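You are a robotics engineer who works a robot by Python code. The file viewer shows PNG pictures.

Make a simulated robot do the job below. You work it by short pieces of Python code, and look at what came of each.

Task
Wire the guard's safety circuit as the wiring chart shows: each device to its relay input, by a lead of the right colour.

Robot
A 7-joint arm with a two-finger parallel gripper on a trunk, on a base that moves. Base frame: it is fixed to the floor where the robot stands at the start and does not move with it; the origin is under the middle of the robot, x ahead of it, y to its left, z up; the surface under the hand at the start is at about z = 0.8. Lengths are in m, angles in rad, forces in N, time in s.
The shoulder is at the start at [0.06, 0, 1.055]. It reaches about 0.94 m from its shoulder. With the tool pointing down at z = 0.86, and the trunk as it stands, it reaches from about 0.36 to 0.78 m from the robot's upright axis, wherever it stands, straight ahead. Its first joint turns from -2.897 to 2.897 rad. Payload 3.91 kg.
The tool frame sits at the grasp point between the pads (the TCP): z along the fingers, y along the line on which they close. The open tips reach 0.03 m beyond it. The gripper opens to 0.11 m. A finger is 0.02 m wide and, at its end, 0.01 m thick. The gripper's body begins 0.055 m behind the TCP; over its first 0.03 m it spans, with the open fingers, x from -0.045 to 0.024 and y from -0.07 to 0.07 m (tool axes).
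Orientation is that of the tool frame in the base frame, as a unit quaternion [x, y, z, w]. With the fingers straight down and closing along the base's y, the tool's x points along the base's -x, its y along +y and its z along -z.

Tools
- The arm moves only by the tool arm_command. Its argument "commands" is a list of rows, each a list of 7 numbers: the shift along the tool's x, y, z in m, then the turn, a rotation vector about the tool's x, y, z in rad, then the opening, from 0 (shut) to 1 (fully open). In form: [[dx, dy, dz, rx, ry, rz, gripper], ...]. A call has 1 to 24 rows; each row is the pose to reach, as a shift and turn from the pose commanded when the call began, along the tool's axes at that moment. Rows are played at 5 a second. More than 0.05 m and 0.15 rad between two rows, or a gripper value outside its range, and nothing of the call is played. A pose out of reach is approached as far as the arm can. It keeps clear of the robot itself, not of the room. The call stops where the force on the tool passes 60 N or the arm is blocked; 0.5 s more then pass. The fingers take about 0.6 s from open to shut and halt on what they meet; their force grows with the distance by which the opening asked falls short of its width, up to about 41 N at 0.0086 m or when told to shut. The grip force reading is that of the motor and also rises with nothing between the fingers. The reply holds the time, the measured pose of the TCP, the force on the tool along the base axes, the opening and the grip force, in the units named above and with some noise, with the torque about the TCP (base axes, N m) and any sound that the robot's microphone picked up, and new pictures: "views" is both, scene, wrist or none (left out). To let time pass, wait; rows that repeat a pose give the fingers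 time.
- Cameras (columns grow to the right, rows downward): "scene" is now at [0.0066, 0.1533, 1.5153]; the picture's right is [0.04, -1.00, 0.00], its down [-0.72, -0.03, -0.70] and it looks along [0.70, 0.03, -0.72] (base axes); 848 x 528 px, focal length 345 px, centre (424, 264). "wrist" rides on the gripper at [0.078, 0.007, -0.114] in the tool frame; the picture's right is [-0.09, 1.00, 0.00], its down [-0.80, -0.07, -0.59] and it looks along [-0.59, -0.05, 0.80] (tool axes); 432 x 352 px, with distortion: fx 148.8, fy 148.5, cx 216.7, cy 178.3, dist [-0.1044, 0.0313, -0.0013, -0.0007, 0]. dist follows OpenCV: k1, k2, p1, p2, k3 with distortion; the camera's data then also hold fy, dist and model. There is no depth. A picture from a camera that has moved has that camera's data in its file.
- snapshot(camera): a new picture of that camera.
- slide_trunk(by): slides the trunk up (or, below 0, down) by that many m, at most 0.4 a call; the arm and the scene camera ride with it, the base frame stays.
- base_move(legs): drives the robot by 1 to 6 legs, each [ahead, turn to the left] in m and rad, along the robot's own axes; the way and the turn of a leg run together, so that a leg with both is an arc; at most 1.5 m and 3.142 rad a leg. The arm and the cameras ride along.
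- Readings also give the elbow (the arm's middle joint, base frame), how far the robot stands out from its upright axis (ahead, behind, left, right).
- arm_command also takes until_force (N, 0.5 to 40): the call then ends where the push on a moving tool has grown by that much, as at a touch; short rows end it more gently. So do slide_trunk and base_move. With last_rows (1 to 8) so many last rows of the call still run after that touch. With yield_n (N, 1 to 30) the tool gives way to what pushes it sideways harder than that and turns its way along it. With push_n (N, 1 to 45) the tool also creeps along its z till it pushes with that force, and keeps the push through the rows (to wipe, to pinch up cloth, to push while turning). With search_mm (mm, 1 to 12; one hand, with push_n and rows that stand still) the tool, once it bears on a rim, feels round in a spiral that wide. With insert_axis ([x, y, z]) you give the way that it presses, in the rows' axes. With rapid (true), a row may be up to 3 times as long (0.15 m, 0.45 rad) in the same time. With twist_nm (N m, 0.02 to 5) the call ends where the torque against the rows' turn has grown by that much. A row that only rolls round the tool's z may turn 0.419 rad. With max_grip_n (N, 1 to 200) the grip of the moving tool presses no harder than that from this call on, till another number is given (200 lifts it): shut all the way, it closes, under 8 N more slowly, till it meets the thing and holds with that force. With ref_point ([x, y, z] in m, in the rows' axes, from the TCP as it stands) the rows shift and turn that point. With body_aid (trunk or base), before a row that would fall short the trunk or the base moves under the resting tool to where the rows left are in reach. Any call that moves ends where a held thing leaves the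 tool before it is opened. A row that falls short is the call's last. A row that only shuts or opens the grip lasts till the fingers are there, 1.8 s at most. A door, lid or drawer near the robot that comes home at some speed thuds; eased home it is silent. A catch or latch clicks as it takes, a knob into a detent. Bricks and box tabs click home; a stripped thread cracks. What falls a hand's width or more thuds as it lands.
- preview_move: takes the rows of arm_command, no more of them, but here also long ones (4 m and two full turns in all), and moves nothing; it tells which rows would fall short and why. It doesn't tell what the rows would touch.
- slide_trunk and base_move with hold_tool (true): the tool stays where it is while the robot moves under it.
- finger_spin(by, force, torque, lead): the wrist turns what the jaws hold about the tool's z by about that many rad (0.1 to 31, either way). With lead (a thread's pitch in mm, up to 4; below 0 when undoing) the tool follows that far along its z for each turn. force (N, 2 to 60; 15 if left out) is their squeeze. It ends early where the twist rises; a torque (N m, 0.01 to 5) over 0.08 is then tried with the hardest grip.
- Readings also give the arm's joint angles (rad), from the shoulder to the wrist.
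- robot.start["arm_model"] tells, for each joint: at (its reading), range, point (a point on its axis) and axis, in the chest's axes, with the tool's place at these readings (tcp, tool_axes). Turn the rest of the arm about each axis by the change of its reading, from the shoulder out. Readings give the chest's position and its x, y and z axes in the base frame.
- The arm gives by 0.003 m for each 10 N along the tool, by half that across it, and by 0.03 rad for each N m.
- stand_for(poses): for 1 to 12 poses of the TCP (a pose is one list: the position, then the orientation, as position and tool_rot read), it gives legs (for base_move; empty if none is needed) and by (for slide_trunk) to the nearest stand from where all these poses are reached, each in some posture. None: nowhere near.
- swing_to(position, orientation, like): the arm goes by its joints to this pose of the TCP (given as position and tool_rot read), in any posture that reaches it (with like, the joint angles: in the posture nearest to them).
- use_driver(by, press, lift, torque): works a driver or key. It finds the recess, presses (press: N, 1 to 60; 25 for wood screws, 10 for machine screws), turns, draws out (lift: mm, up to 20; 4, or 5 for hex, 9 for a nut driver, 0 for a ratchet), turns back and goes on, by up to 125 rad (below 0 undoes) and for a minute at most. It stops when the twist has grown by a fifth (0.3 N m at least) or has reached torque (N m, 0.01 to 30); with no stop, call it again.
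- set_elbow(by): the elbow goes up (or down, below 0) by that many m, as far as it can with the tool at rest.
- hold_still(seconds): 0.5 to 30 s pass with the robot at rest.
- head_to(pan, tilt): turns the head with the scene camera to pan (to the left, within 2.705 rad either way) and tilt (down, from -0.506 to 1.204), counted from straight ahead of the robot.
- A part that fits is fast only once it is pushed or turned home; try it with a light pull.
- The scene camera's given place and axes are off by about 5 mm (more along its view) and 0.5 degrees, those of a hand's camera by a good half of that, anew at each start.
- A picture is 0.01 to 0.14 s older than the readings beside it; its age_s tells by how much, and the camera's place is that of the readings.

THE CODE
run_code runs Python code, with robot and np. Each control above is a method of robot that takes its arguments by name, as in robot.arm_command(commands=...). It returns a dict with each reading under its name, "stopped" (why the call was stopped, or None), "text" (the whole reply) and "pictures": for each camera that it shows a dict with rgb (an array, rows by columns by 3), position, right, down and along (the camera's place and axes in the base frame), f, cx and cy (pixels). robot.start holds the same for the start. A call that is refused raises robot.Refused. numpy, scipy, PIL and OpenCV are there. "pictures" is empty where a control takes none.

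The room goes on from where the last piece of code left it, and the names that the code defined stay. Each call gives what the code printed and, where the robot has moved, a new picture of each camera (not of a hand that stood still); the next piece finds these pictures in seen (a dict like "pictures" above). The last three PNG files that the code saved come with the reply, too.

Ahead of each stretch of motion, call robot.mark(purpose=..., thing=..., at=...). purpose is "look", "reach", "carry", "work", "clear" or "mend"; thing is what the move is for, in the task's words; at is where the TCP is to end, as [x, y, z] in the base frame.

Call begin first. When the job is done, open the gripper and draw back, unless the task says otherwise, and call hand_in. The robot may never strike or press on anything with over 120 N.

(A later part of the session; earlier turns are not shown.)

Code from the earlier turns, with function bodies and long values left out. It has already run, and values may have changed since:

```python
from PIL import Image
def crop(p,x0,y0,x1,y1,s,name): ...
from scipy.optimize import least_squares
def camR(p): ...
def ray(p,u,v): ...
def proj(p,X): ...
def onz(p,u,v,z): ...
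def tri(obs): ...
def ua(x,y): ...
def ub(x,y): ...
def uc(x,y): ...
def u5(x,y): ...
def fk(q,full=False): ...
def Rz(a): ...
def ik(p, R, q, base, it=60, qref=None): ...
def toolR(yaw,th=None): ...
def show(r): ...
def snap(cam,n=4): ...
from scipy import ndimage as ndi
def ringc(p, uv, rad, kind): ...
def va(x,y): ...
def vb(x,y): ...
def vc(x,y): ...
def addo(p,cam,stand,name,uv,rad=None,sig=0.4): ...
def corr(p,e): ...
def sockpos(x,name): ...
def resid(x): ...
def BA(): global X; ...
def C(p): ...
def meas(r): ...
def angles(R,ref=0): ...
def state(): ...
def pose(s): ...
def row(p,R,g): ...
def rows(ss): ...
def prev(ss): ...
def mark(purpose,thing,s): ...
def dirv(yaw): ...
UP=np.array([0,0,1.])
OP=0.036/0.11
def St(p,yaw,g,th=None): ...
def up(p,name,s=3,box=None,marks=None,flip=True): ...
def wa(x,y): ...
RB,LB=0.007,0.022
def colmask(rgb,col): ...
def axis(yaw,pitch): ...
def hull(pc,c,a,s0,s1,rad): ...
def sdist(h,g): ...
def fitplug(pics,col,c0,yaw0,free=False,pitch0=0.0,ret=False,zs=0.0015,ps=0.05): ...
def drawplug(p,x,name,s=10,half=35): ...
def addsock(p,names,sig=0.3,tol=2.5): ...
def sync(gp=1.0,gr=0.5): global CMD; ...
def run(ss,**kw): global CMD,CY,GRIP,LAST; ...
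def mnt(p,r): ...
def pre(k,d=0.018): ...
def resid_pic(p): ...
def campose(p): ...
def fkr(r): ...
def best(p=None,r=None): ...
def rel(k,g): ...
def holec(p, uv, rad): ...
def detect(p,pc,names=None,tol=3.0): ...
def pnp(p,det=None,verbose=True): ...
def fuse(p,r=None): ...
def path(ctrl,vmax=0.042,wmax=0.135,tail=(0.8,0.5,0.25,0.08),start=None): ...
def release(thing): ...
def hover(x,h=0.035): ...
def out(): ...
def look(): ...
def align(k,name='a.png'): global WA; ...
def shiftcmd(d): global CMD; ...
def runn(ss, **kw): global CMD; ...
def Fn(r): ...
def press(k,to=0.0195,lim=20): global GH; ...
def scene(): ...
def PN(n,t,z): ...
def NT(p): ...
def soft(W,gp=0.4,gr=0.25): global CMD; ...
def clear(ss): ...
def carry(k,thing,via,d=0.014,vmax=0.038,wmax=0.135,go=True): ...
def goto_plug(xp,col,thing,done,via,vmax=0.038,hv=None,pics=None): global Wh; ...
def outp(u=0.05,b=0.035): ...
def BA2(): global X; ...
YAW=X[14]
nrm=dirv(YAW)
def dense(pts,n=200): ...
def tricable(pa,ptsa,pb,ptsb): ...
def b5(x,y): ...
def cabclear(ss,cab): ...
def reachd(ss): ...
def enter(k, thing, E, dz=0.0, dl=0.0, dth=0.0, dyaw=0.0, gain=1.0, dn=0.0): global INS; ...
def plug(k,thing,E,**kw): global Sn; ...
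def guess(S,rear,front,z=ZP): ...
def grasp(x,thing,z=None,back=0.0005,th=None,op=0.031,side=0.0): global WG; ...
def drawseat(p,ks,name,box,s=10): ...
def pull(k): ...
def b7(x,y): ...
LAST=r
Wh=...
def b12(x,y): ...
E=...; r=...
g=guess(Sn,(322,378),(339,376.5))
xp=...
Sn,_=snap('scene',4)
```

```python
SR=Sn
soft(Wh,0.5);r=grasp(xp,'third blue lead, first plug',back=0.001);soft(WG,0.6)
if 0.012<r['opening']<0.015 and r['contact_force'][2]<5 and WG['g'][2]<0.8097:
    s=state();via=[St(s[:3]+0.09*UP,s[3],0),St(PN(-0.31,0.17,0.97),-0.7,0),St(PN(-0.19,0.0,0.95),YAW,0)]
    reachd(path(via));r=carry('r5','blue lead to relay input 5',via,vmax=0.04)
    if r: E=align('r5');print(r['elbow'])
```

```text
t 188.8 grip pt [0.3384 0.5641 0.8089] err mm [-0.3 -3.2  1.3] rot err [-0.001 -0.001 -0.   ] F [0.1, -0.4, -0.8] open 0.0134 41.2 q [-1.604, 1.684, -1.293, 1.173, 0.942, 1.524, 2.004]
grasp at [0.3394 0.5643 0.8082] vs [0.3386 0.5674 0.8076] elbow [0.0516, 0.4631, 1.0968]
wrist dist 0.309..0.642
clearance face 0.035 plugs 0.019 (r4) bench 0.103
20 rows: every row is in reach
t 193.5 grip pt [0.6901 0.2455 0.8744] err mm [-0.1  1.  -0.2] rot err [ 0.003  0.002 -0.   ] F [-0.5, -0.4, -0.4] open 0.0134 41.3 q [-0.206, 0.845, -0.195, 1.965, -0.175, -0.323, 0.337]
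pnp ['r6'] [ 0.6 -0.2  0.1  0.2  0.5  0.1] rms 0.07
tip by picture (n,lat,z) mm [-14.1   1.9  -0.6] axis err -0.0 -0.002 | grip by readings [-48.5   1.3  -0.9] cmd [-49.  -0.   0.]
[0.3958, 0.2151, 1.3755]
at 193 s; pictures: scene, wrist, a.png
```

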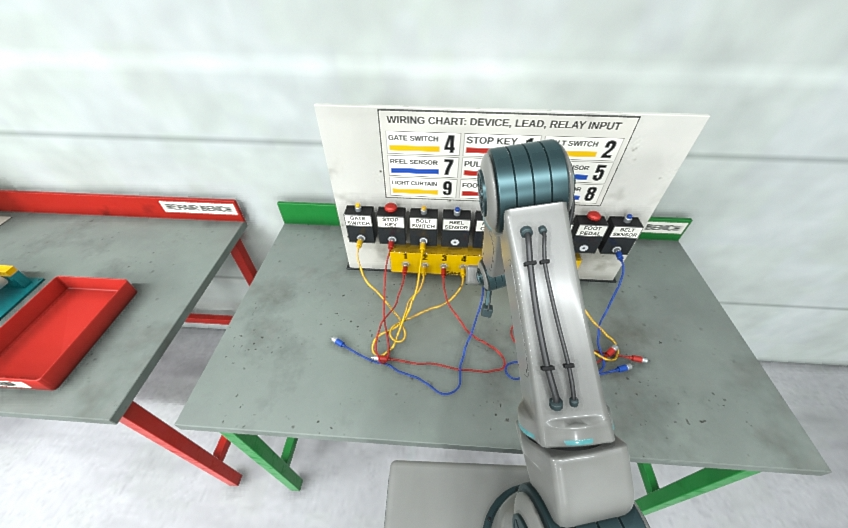

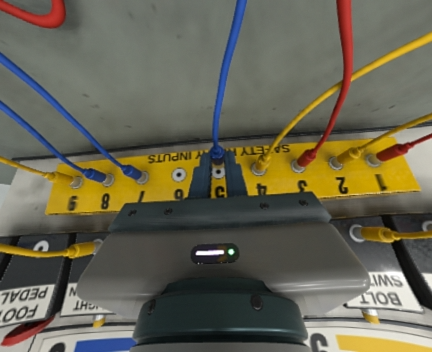

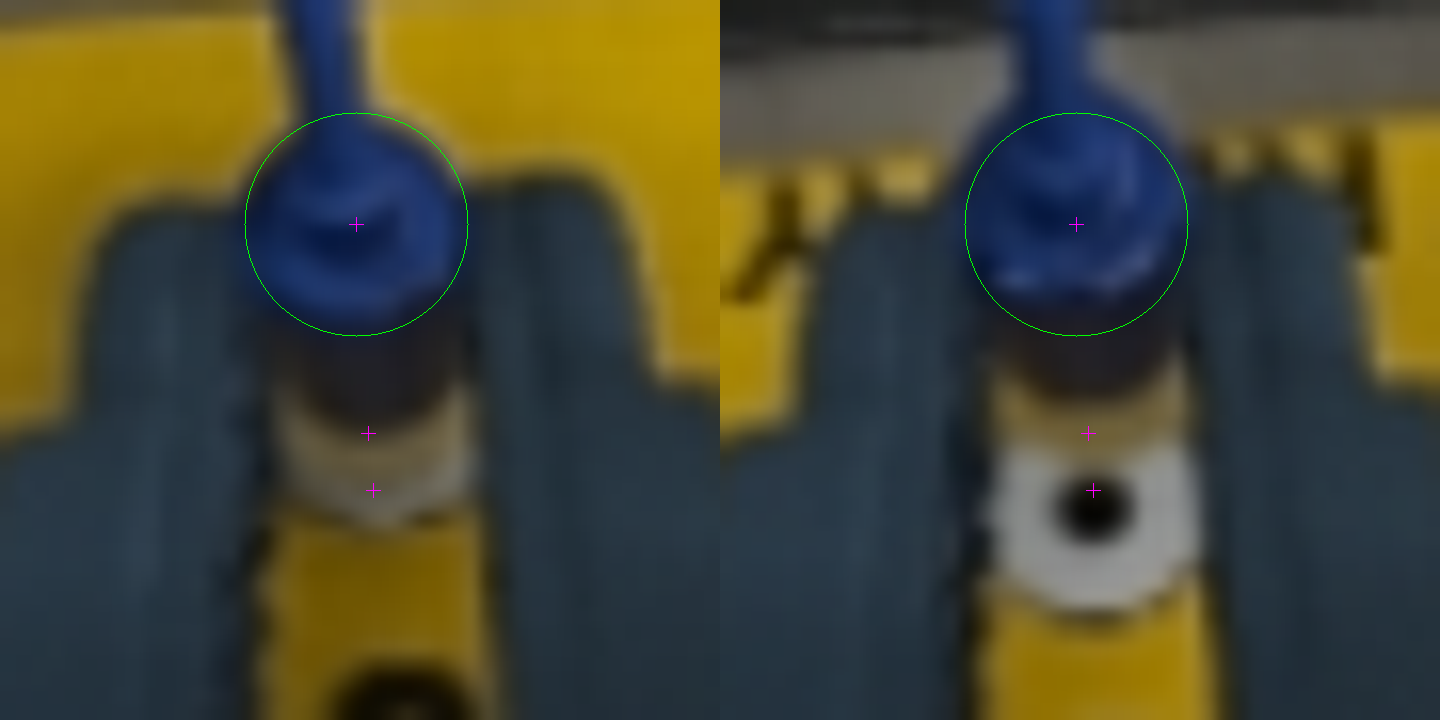

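```python
plug('r5','blue lead into relay input 5',E,dz=-0.0009,dn=-0.003,gain=0.9)
Sn,_=snap('scene',4);crop(Sn,570,320,680,410,12,'b.png');crop(Sn,320,310,430,400,12,'c.png')
```

```text
t 195.2 grip pt [0.7102 0.249  0.8757] err mm [-3.  -0.2  0.2] rot err [0.    0.006 0.001] F [-5.8, -0.2, -0.2] open 0.0134 41.3 q [-0.173, 0.862, -0.169, 1.888, -0.197, -0.264, 0.34]
depth mm 3.7 Fn -5.7 [-27.7   0.8   1.9]
t 196.3 grip pt [0.7166 0.2498 0.8769] err mm [-9.6 -2.   1.5] rot err [-0.001  0.015 -0.004] F [-15.7, -1.2, 2.8] open 0.0134 40.9 q [-0.157, 0.871, -0.154, 1.857, -0.208, -0.23, 0.34]
  >> ['heard: snap']
home? [-21.8  -0.2   2.2] Fn -15.6 True
t 197.3 grip pt [0.7166 0.25   0.8769] err mm [1.6 0.4 1.3] rot err [ 0.003 -0.004  0.001] F [3.4, 3.6, 3.4] open 0.0134 41.0 q [-0.169, 0.871, -0.168, 1.876, -0.195, -0.269, 0.337]
pull [-21.8  -0.    1.3] Fn 4.1 socket in camera - ref mm [-0.  -1.5 -0.9]
at 197 s; pictures: scene, wrist, b.png, c.png
```

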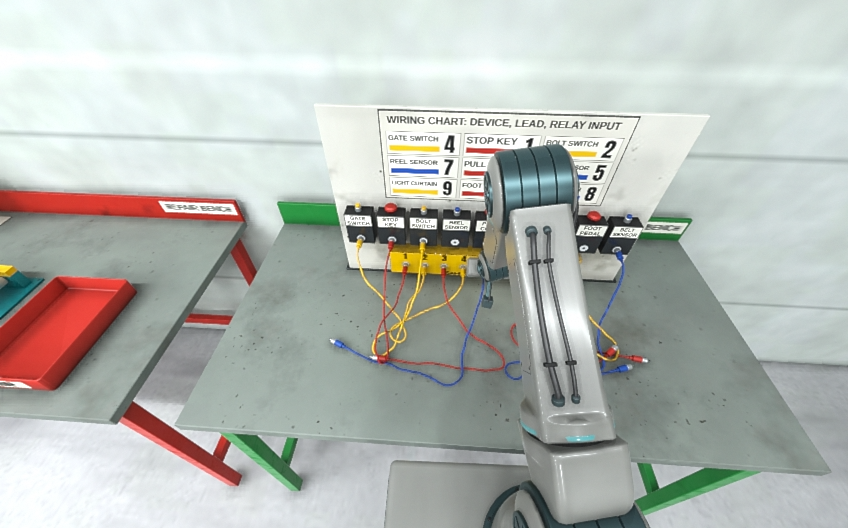

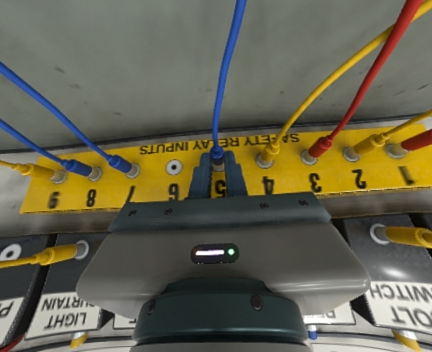

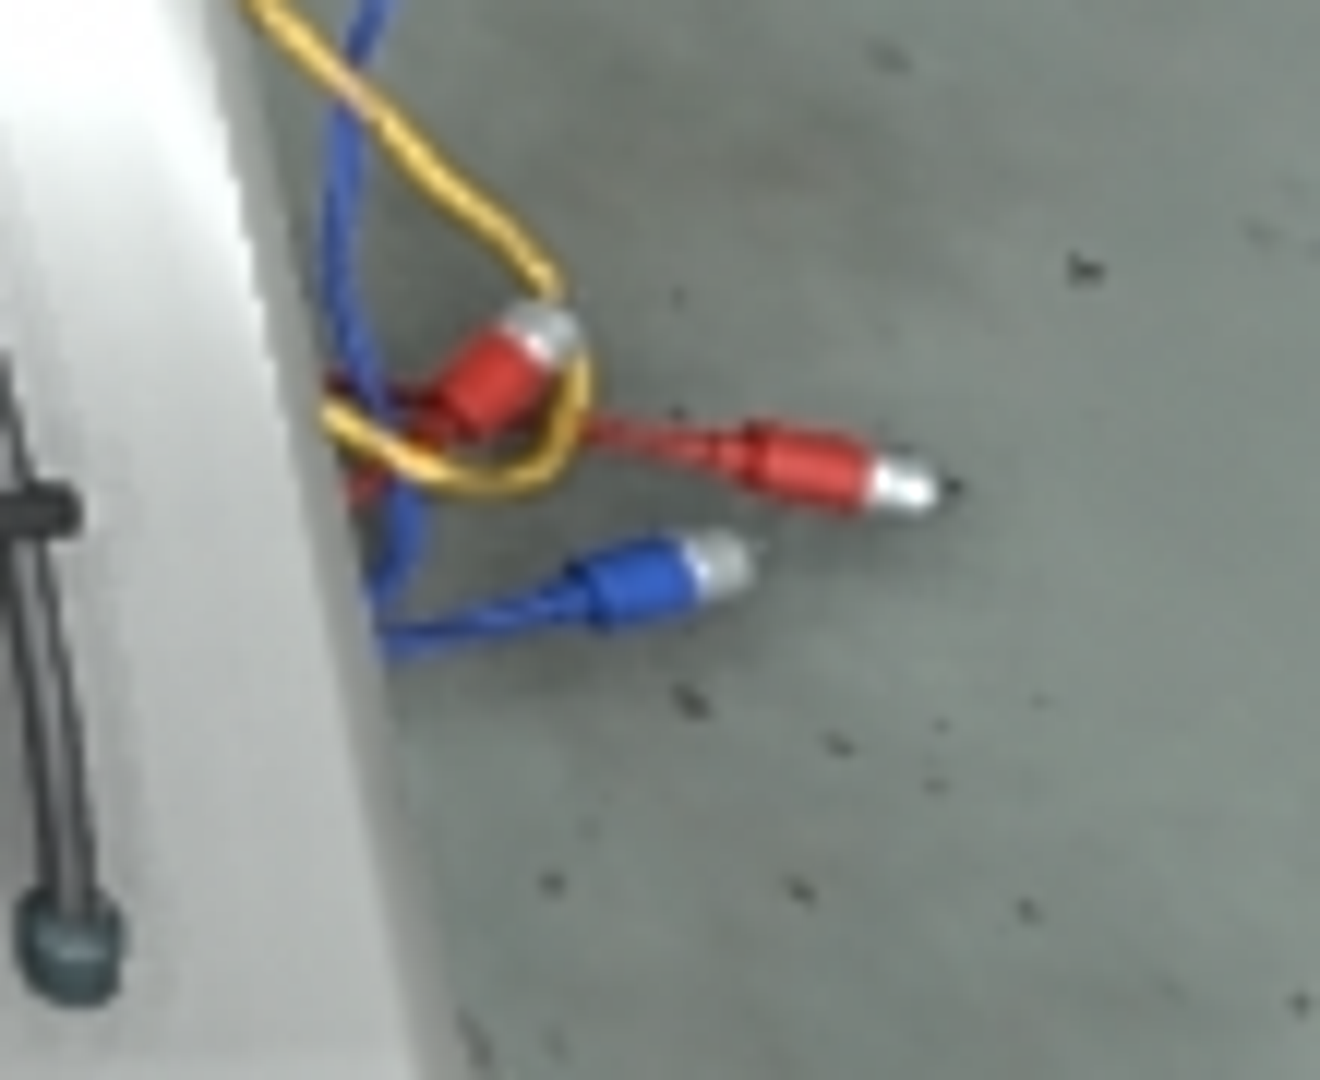

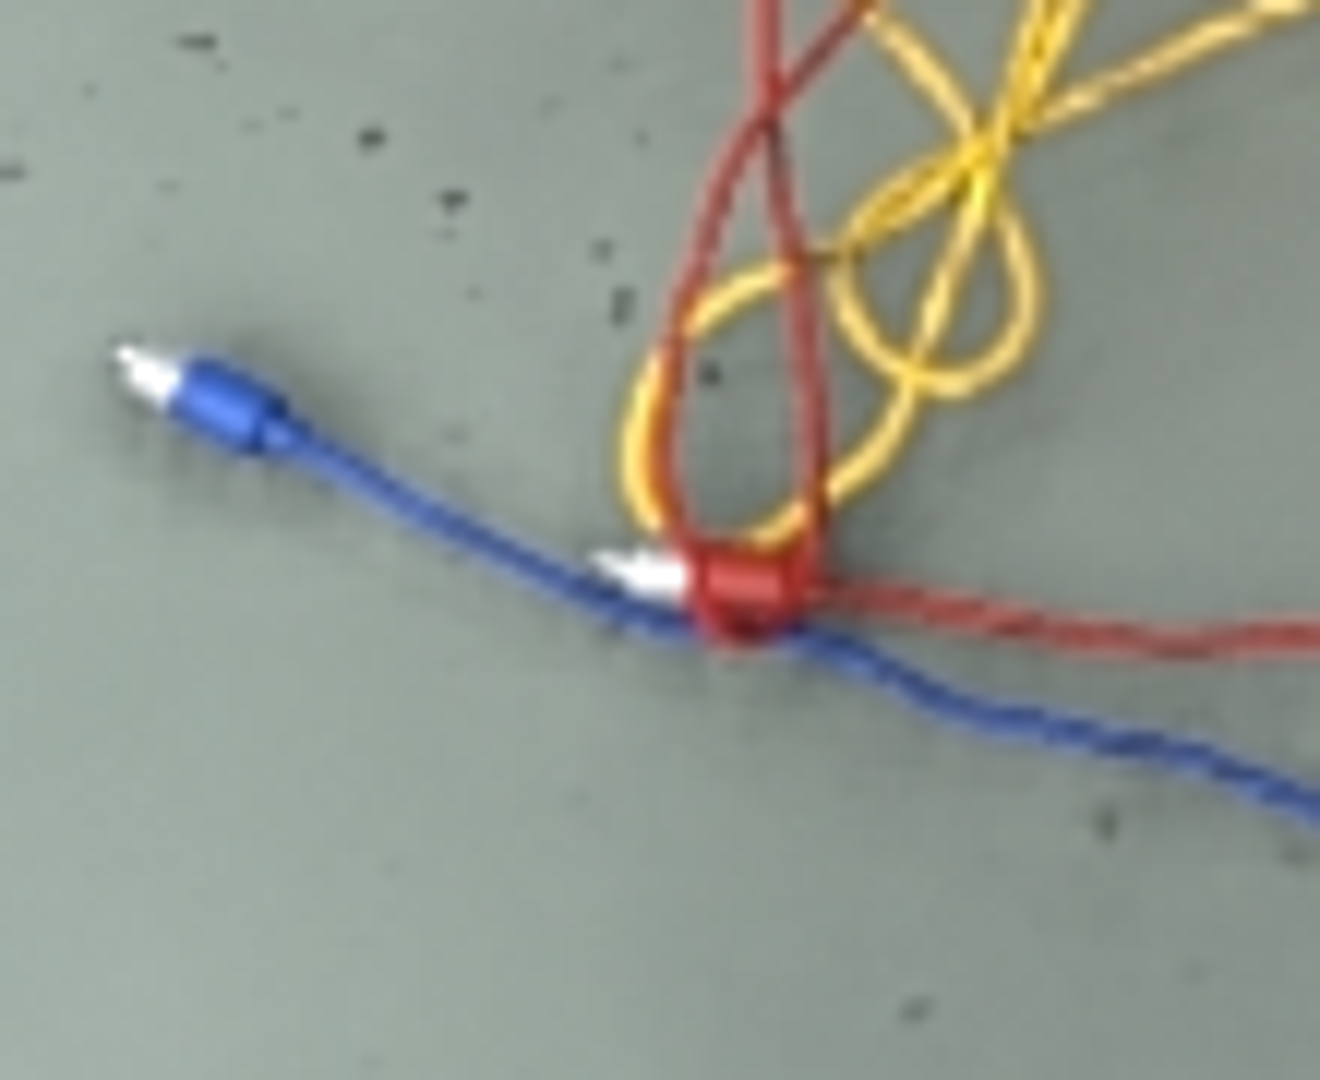

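```python
def c12(x,y): return (570+x/12-.5,320+y/12-.5)
g=guess(Sn,c12(590,598),c12(745,555));xp=fitplug([SR],'B',g[:3],g[3]);print(g,NT(xp))
g=guess(Sn,c12(755,462),c12(940,492));R3a=fitplug([SR],'R',g[:3],g[3]);print(NT(R3a))
hv=hover(xp,0.045)
xp=goto_plug(xp,'B','blue lead, second plug','blue lead in relay input 5',[outp(0.06,0.05),St(PN(-0.21,-0.1,0.99),-0.1,OP),St(PN(-0.26,-0.3,0.97),-0.8,OP)],vmax=0.044,pics=[],hv=hv)
print(LAST['elbow']);up(Wh,'b.png',8,(170,60,350,200));Sn=scene()
```

```text
plug [ 0.5552 -0.1312  0.8072] yaw -1.058 pitch 0.000 rms 0.47
[ 0.5551 -0.1328  0.8072 -1.0389] [-0.257 -0.34 ]
plug [ 0.5934 -0.1683  0.8072] yaw -1.514 pitch 0.000 rms 0.30
[-0.228 -0.384]
clearance face 0.084 plugs 0.068 (r5) bench 0.091
clearance face 0.193 plugs 0.151 (d9) bench 0.047
16 rows: every row is in reach
t 198.3 grip pt [0.7164 0.2499 0.8765] err mm [1.4 0.3 0.9] rot err [ 0.005 -0.004  0.002] F [0.2, 0.4, -0.1] open 0.0365 0.2 q [-0.169, 0.871, -0.168, 1.878, -0.195, -0.274, 0.337]
  >> ['mean force: [0.36, 0.22, 0.42]']
t 202.1 grip pt [ 0.5465 -0.1159  0.8529] err mm [ 0.2 -0.3  0.7] rot err [-0.001  0.    -0.002] F [0.2, 0.4, 0.1] open 0.0365 0.1 q [-0.037, 0.929, -0.56, 2.225, 0.417, -0.314, 0.628]
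[-0.0001 -0.0004  0.0008]
plug [ 0.5552 -0.1321  0.8072] yaw -1.071 pitch 0.000 rms 0.33
[0.4305, 0.1584, 1.3493]
at 202 s; pictures: scene, wrist, a.png, b.png
```

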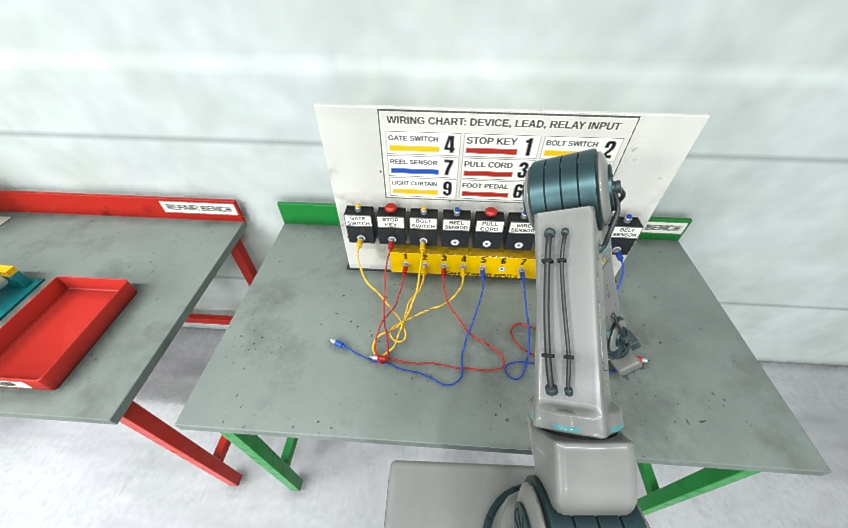

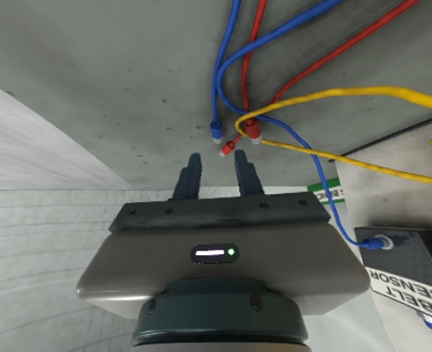

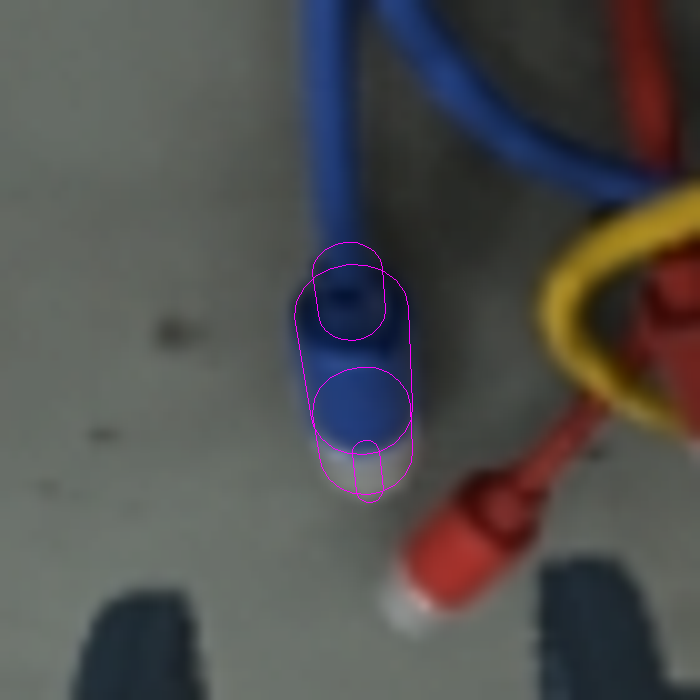

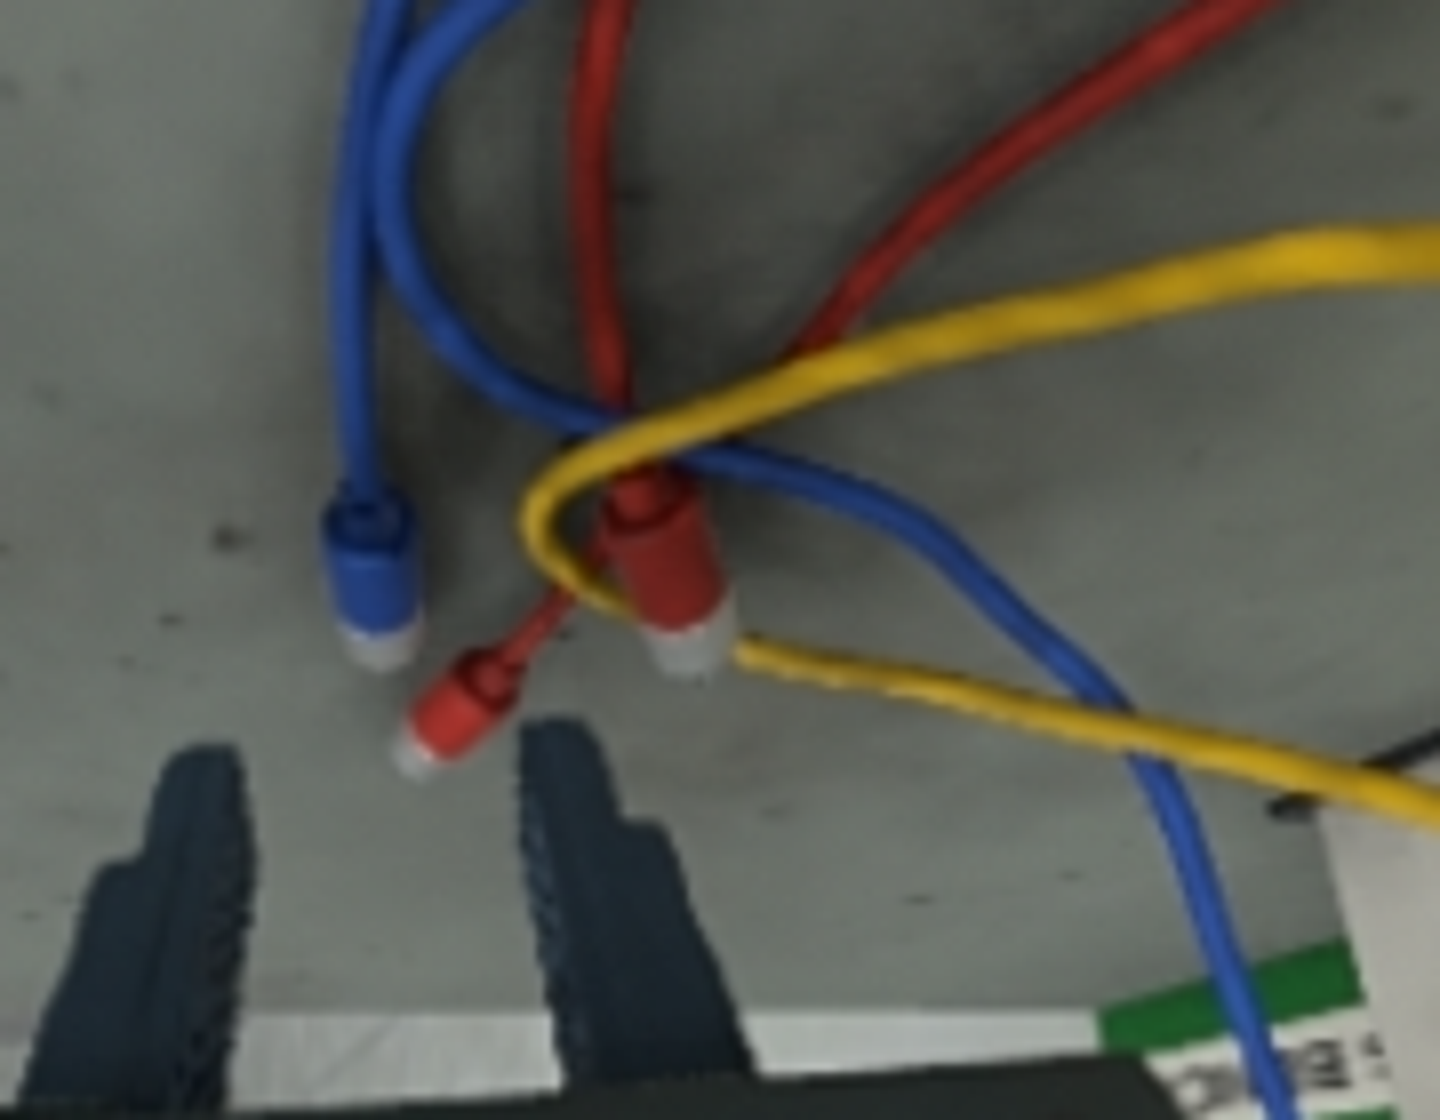

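```python
def w8(x,y): return (170+x/8-.5,60+y/8-.5)
A,e1=tri([(C(SR),*c12(458,412)),(C(Wh),*w8(650,505))]);B,e2=tri([(C(SR),*c12(517,352)),(C(Wh),*w8(680,600))]);print(A,e1,B,e2)
d=B-A;R3b=fitplug([Wh,SR],'R',(A+B)/2,np.arctan2(d[1],d[0]),free=True,pitch0=np.arcsin(d[2]/np.linalg.norm(d)),zs=0.01,ps=0.3);print(NT(R3b))
Image.fromarray(np.hstack([drawplug(Wh,R3b,None),drawplug(SR,R3b,None,20,17.5)[:700,:700] if False else drawplug(SR,R3b,None,25,14)])).save('c.png')
WB3=Wh
soft(Wh,0.5);r=grasp(xp,'blue lead, second plug',back=0.001,op=0.026,side=-0.001);soft(WG,0.6)
up(WG,'b.png',8,(170,80,350,200))
```

```text
[ 0.5873 -0.1012  0.8083] [0.0003, 0.0003] [ 0.6004 -0.1116  0.8158] [0.0005, 0.0005]
plug [ 0.5877 -0.1015  0.8156] yaw -0.741 pitch 0.322 rms 0.95
[-0.219 -0.318]
t 204.0 grip pt [ 0.5534 -0.1317  0.8063] err mm [-0.5 -0.1 -1.3] rot err [-0.     0.001  0.003] F [-0.9, -0.2, -0.5] open 0.0133 41.4 q [0.045, 1.049, -0.501, 2.138, 0.412, -0.361, 0.654]
grasp at [ 0.5536 -0.1321  0.8068] vs [ 0.5547 -0.1312  0.8076] elbow [0.4547, 0.1356, 1.3111]
at 204 s; pictures: scene, wrist, c.png, b.png
```

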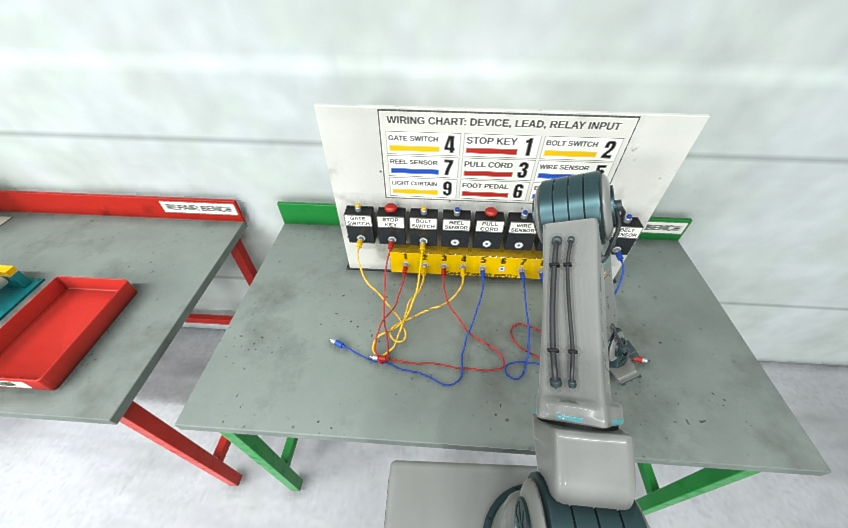

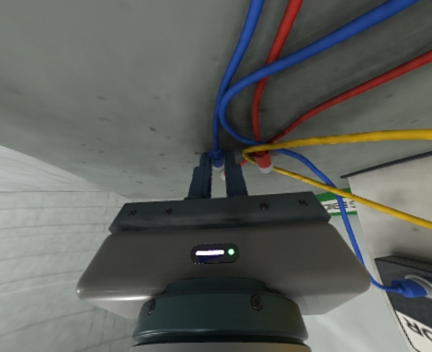

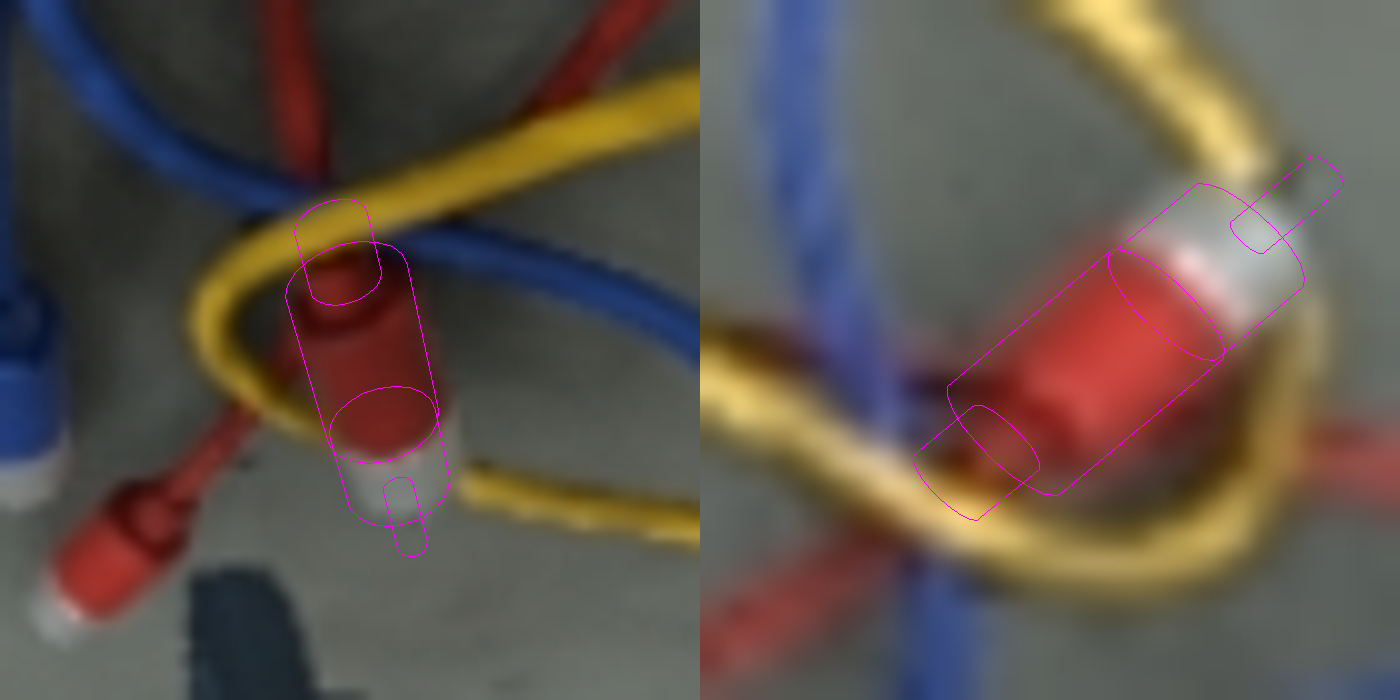

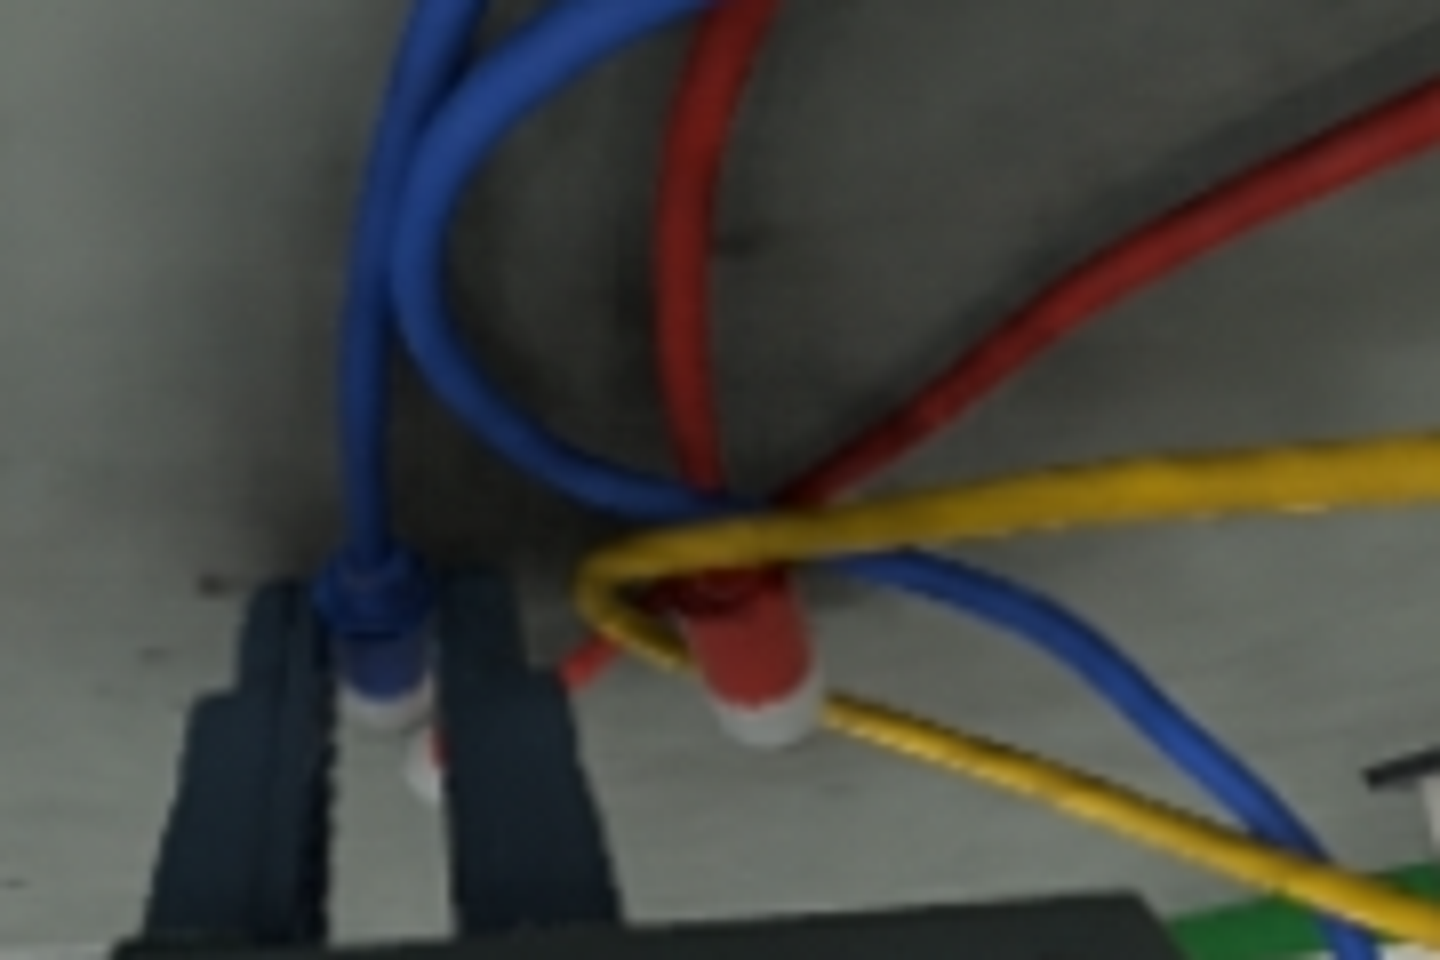

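```python
s=state();via=[St(s[:3]+0.025*UP-0.035*nrm,s[3],0),St(PN(-0.3,-0.33,0.92),-1.0,0),St(PN(-0.22,-0.12,1.0),-0.5,0),St(PN(-0.17,0.06,0.99),YAW,0)]
reachd(path(via));r=carry('d4','blue lead to the reel sensor',via,vmax=0.04)
if r: E=align('d4');print(r['elbow'])
```

```text
wrist dist 0.309..0.400
clearance face 0.036 plugs 0.049 (d3) bench 0.092
20 rows: every row is in reach
t 208.9 grip pt [0.6722 0.3272 0.9691] err mm [-0.2 -1.4 -0.6] rot err [0.    0.002 0.003] F [0.1, -0.9, 0.1] open 0.0133 41.2 q [-0.457, 0.656, -0.295, 1.953, 0.084, -0.087, 0.218]
pnp ['d5', 'd6', 'r6'] [ 0.1 -0.4 -0.8  0.7 -0.3  0.8] rms 0.23
tip by picture (n,lat,z) mm [-15.2  -1.4   0.2] axis err 0.001 -0.001 | grip by readings [-48.6  -1.5  -0.2] cmd [-49.   0.   0.]
[0.3215, 0.2508, 1.4287]
at 209 s; pictures: scene, wrist, a.png
```

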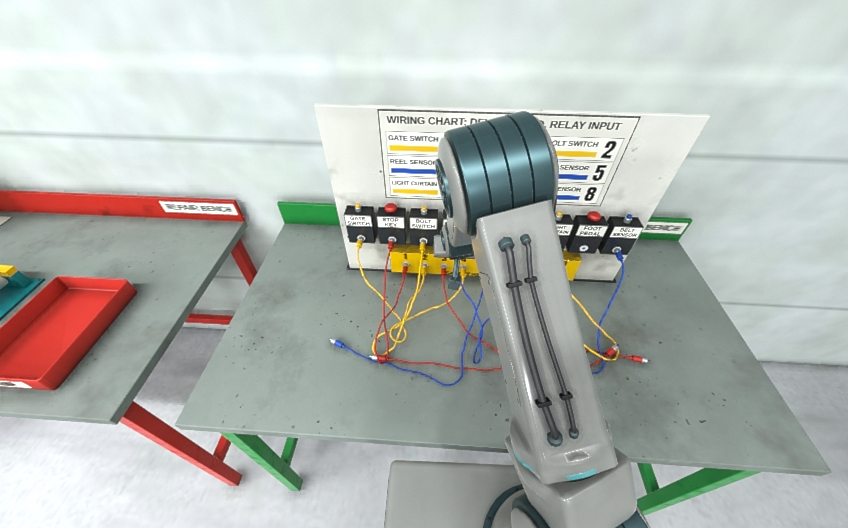

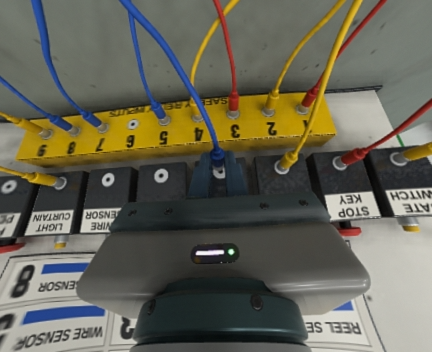

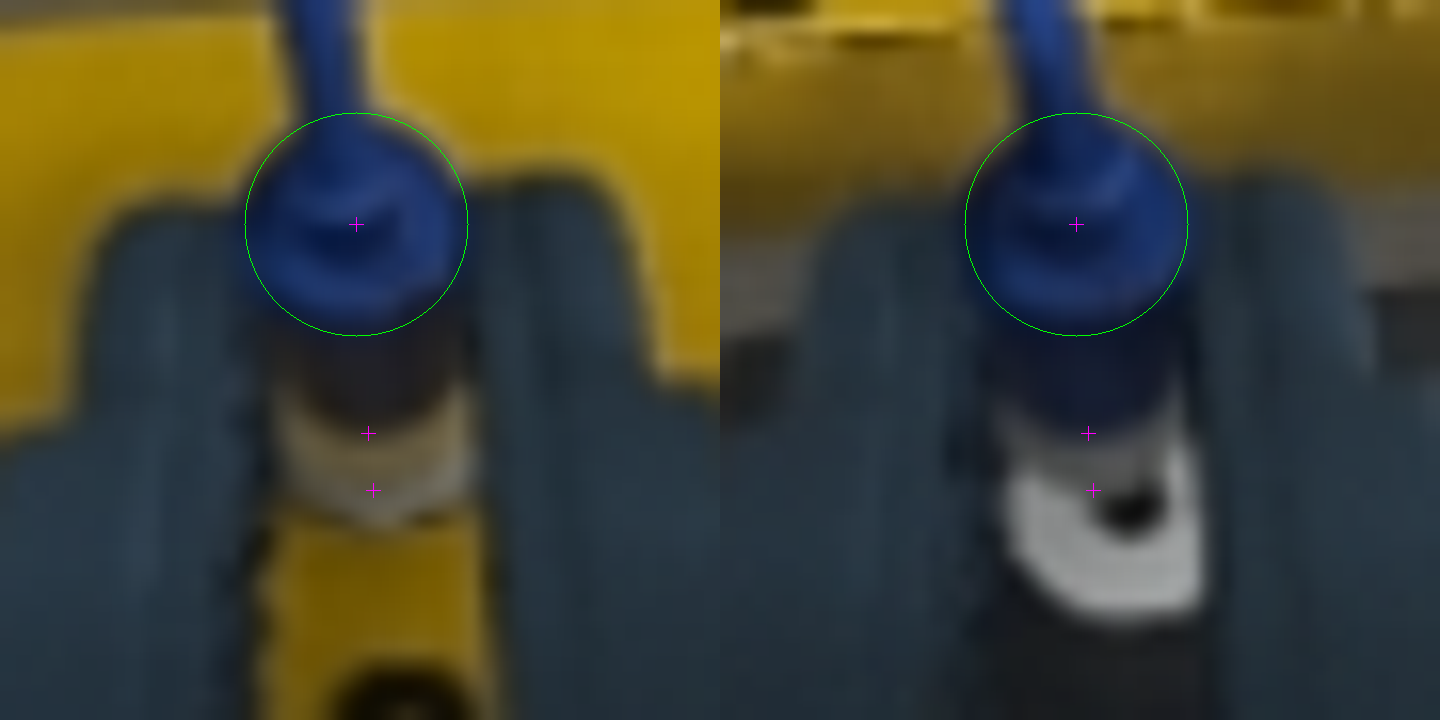

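```python
plug('d4','blue lead into the reel sensor',E,dz=0.0003,dn=0.0,gain=0.9)
Sn,_=snap('scene',4);crop(Sn,570,320,680,410,12,'b.png')
```

```text
t 210.4 grip pt [0.6904 0.3336 0.9693] err mm [-3.   0.7 -0.1] rot err [-0.003  0.005 -0.   ] F [-2.0, -0.5, -0.9] open 0.0133 40.9 q [-0.433, 0.689, -0.281, 1.876, 0.08, -0.044, 0.216]
depth mm 4.3 Fn -2.1 [-29.    0.4   0.3]
t 211.5 grip pt [0.6995 0.3334 0.9688] err mm [-6.8 -2.2 -0.4] rot err [-0.005  0.016  0.001] F [-15.1, -4.7, -0.5] open 0.0133 40.5 q [-0.419, 0.707, -0.272, 1.834, 0.077, -0.005, 0.213]
  >> ['heard: snap']
home? [-21.6   0.4  -0.8] Fn -15.7 True
t 212.3 grip pt [0.6996 0.3333 0.9685] err mm [ 2.4 -0.4 -0.9] rot err [0.    0.002 0.003] F [2.4, 0.8, -2.4] open 0.0133 41.2 q [-0.424, 0.7, -0.274, 1.855, 0.079, -0.037, 0.215]
pull [-20.9   0.2  -1.3] Fn 2.5 socket in camera - ref mm [-0.2  0.4 -1.5]
at 212 s; pictures: scene, wrist, b.png
```

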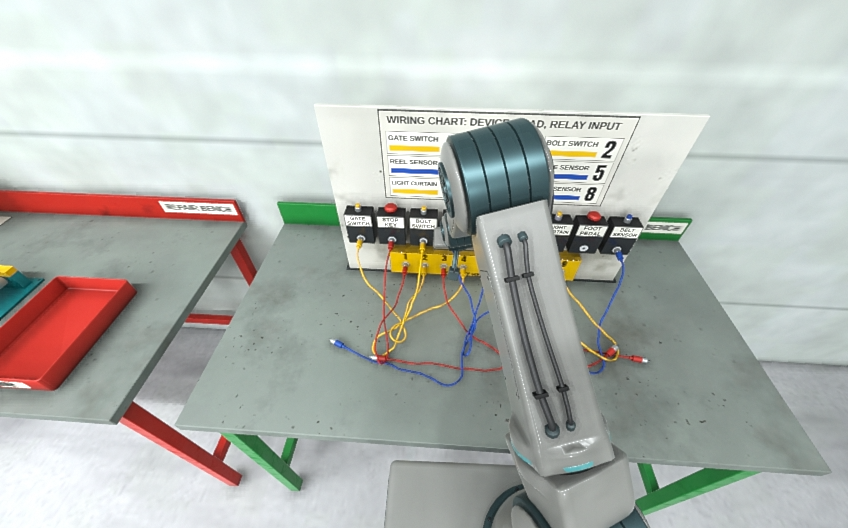

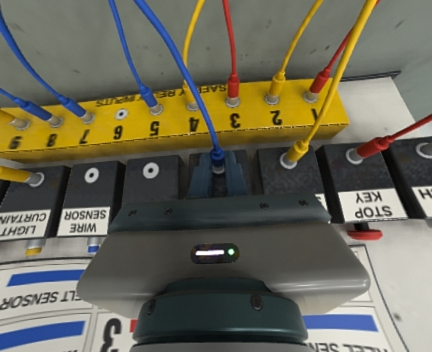

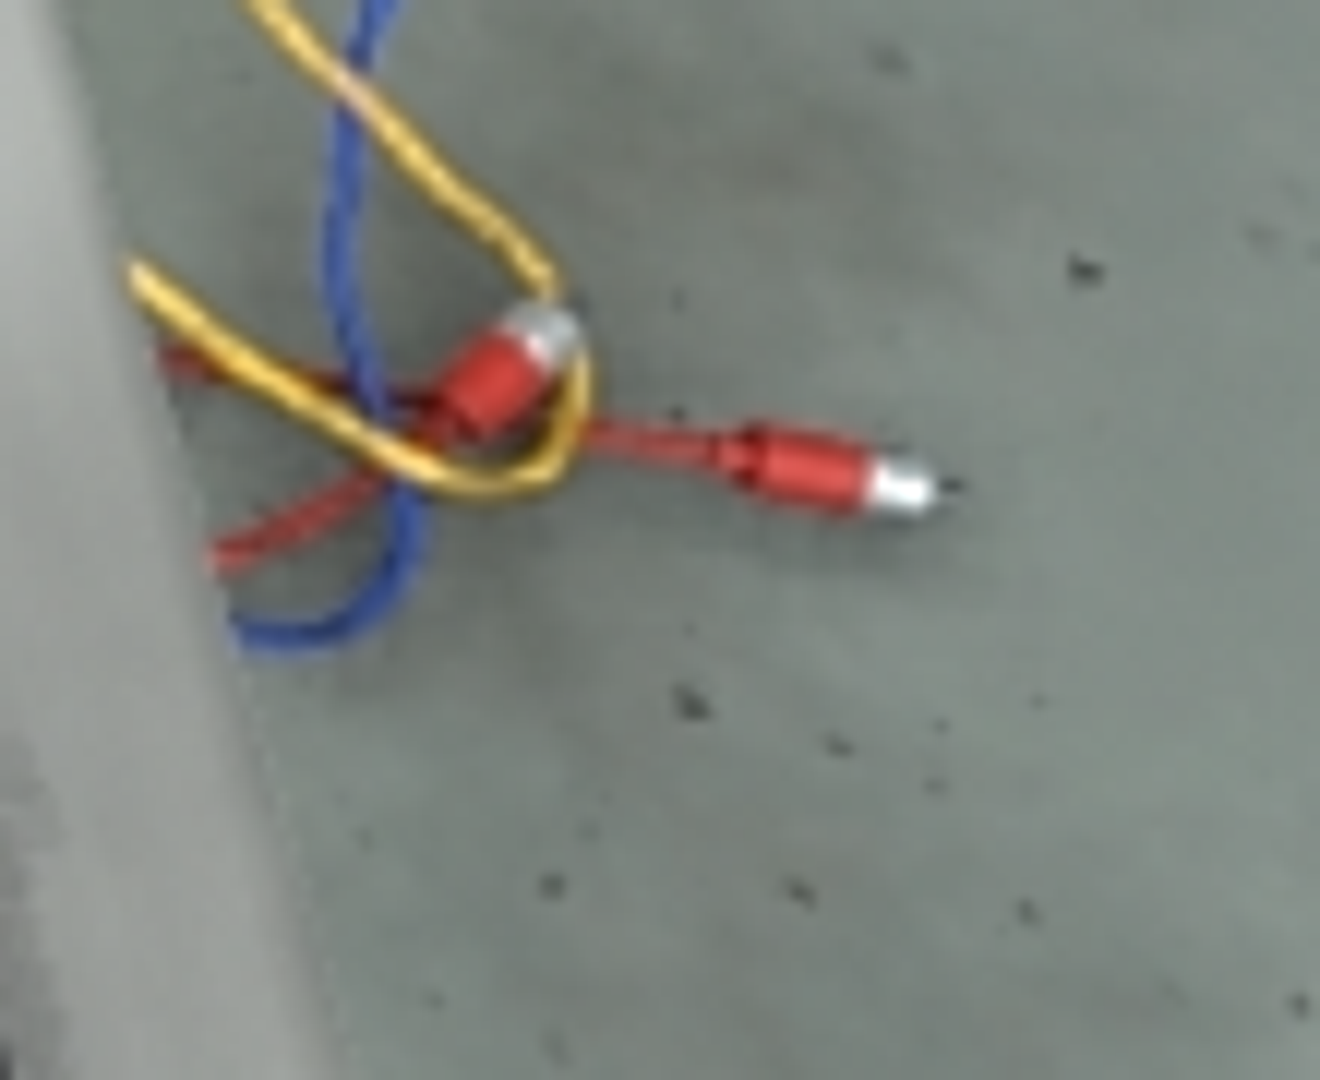

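```python
WB3g=WG
A,e1=tri([(C(SR),*c12(458,412)),(C(WB3),*w8(650,505))])
# silhouette fit with the yellow lead masked out and without the mate's lead
def fit2(pics,col,x0,masks=None,prior=(0.01,0.01,0.01,0.3,0.3),cable=False):
    x=np.array(x0,float);data=[(p if p.get('done') else C(p),colmask(p['rgb'],col),(colmask(p['rgb'],'Y')>0.35) if col!='Y' else None) for p in pics]
    for mar,blur in[(4,1.0),(2.5,0.5),(2.5,0.5)]:
        D=[]
        for pc,m,occ in data:
            a=axis(x[3],x[4]);h=hull(pc,x[:3],a,-LB/2,LB/2,RB);lo=np.maximum(h.min(0)-mar-1,0).astype(int);hi=np.minimum(h.max(0)+mar+2,m.shape[::-1]).astype(int)
            g=np.array(np.meshgrid(np.arange(lo[0],hi[0]),np.arange(lo[1],hi[1]))).reshape(2,-1).T;g=g[sdist(h,g)<mar]
            if occ is not None: g=g[~ndi.binary_dilation(occ)[g[:,1],g[:,0]]]
            D.append((pc,g,m[g[:,1],g[:,0]]))
        def f(v):
            a=axis(v[3],v[4]);r=[]
            for pc,g,m in D:
                d=np.minimum(sdist(hull(pc,v[:3],a,-LB/2,LB/2,RB),g),sdist(hull(pc,v[:3],a,-LB/2-0.008,-LB/2,0.0041),g))
                r.append((1/(1+np.exp(np.clip(d/(0.7*blur),-30,30)))-m)/0.35)
            return np.r_[np.concatenate(r),(v-x0)/prior]
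        s=least_squares(f,x,x_scale=[.001,.001,.001,.05,.05],loss='cauchy',max_nfev=25);x=s.x
    print('plug',x,'rms %.2f'%np.sqrt(np.mean(s.fun**2)));return x
R3b=fit2([WB3,WB3g,Sn],'R',[0.594,-0.1065,0.8125,-0.7,0.35])
Image.fromarray(np.hstack([drawplug(WB3,R3b,None,10,25),drawplug(WB3g,R3b,None,10,25),drawplug(Sn,R3b,None,25,10)])).save('c.png')
def d7_(x,y): return (490+x/7-.5,280+y/7-.5)
print('r9 strand');y9=tricable(WB3,[(425,97),(390,90),(350,90),(315,95),(280,103),(252,113),(239,122)],SR,[(563,281),(565,300),(568,320),(574,333),(584,343),(594,351),(603,358),(610,360.5),(615.5,358)])
print('d7 strand');y7=tricable(WB3,[(430,178),(390,170),(350,161),(315,153),(285,146),(265,141)],SR,[(553,255),(558,272),(567,288),(580,304),(598,326),(610,338),(616,346)])
print('d9 strand');b9=tricable(WB3,[(345,236),(333,210),(322,178),(311,150),(295,132),(275,121)],SR,[(620,259),(622,272),(617,287),(608,305),(600,322),(597,340),(601,355),(603,365)])
```

```text
plug [ 0.5891 -0.1022  0.8152 -0.6882  0.1047] rms 0.50
r9 strand
[-0.121 -0.226] 0.837 0.3
[-0.143 -0.23 ] 0.829 0.0
[-0.174 -0.238] 0.827 0.2
[-0.193 -0.252] 0.822 0.2
[-0.21  -0.276] 0.814 0.1
[-0.232 -0.292] 0.817 0.2
[-0.245 -0.297] 0.826 0.1
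d7 strand
[-0.129 -0.237] 0.899 0.2
[-0.137 -0.249] 0.889 0.2
[-0.151 -0.266] 0.875 0.1
[-0.167 -0.288] 0.858 0.2
[-0.179 -0.315] 0.838 0.3
[-0.191 -0.336] 0.82 0.1
d9 strand
[-0.085 -0.336] 0.953 0.0
[-0.127 -0.313] 0.917 0.0
[-0.152 -0.298] 0.882 0.0
[-0.156 -0.301] 0.848 0.1
[-0.181 -0.293] 0.832 0.2
[-0.206 -0.292] 0.822 0.1
at 212 s; pictures: c.png
```

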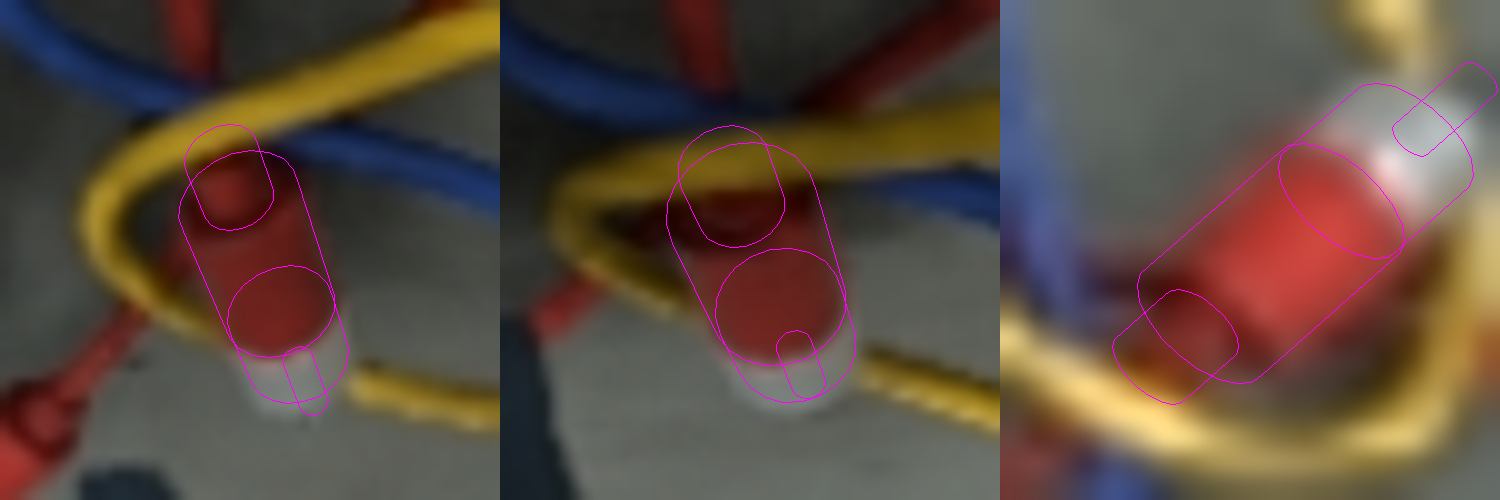

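```python
x0=np.array([0.591,-0.104,0.8145,-0.7,0.2]);TH2=np.radians(44)
hv=St(x0[:3]+0.035*UP-0.008*dirv(x0[3]),x0[3],0.03/0.11,TH2);s0=state();s0[5]=OP
ss=path([outp(0.04,0.05),St(PN(-0.19,-0.1,1.03),0.0,OP),St(PN(-0.22,-0.3,0.97),-0.6,OP,TH2),St(hv[:3]+0.04*UP,x0[3],OP,TH2),hv],start=s0,vmax=0.044)
reachd(ss);clear(ss[2:]);gs=St(x0[:3]-0.003*UP,x0[3],OP,TH2);clear([gs])
for c in(y9[:4],y7,b9): cabclear(ss,c);cabclear([gs],c)
t=prev(ss)
```

```text
wrist dist 0.327..0.479
clearance face 0.085 plugs 0.054 (d4) bench 0.071
clearance face 0.174 plugs 0.122 (r9) bench 0.033
cable 0.048
cable 0.036
cable 0.020
cable 0.015
cable 0.018
cable 0.007
16 rows: every row is in reach
at 212 s; pictures: scene, wrist
```

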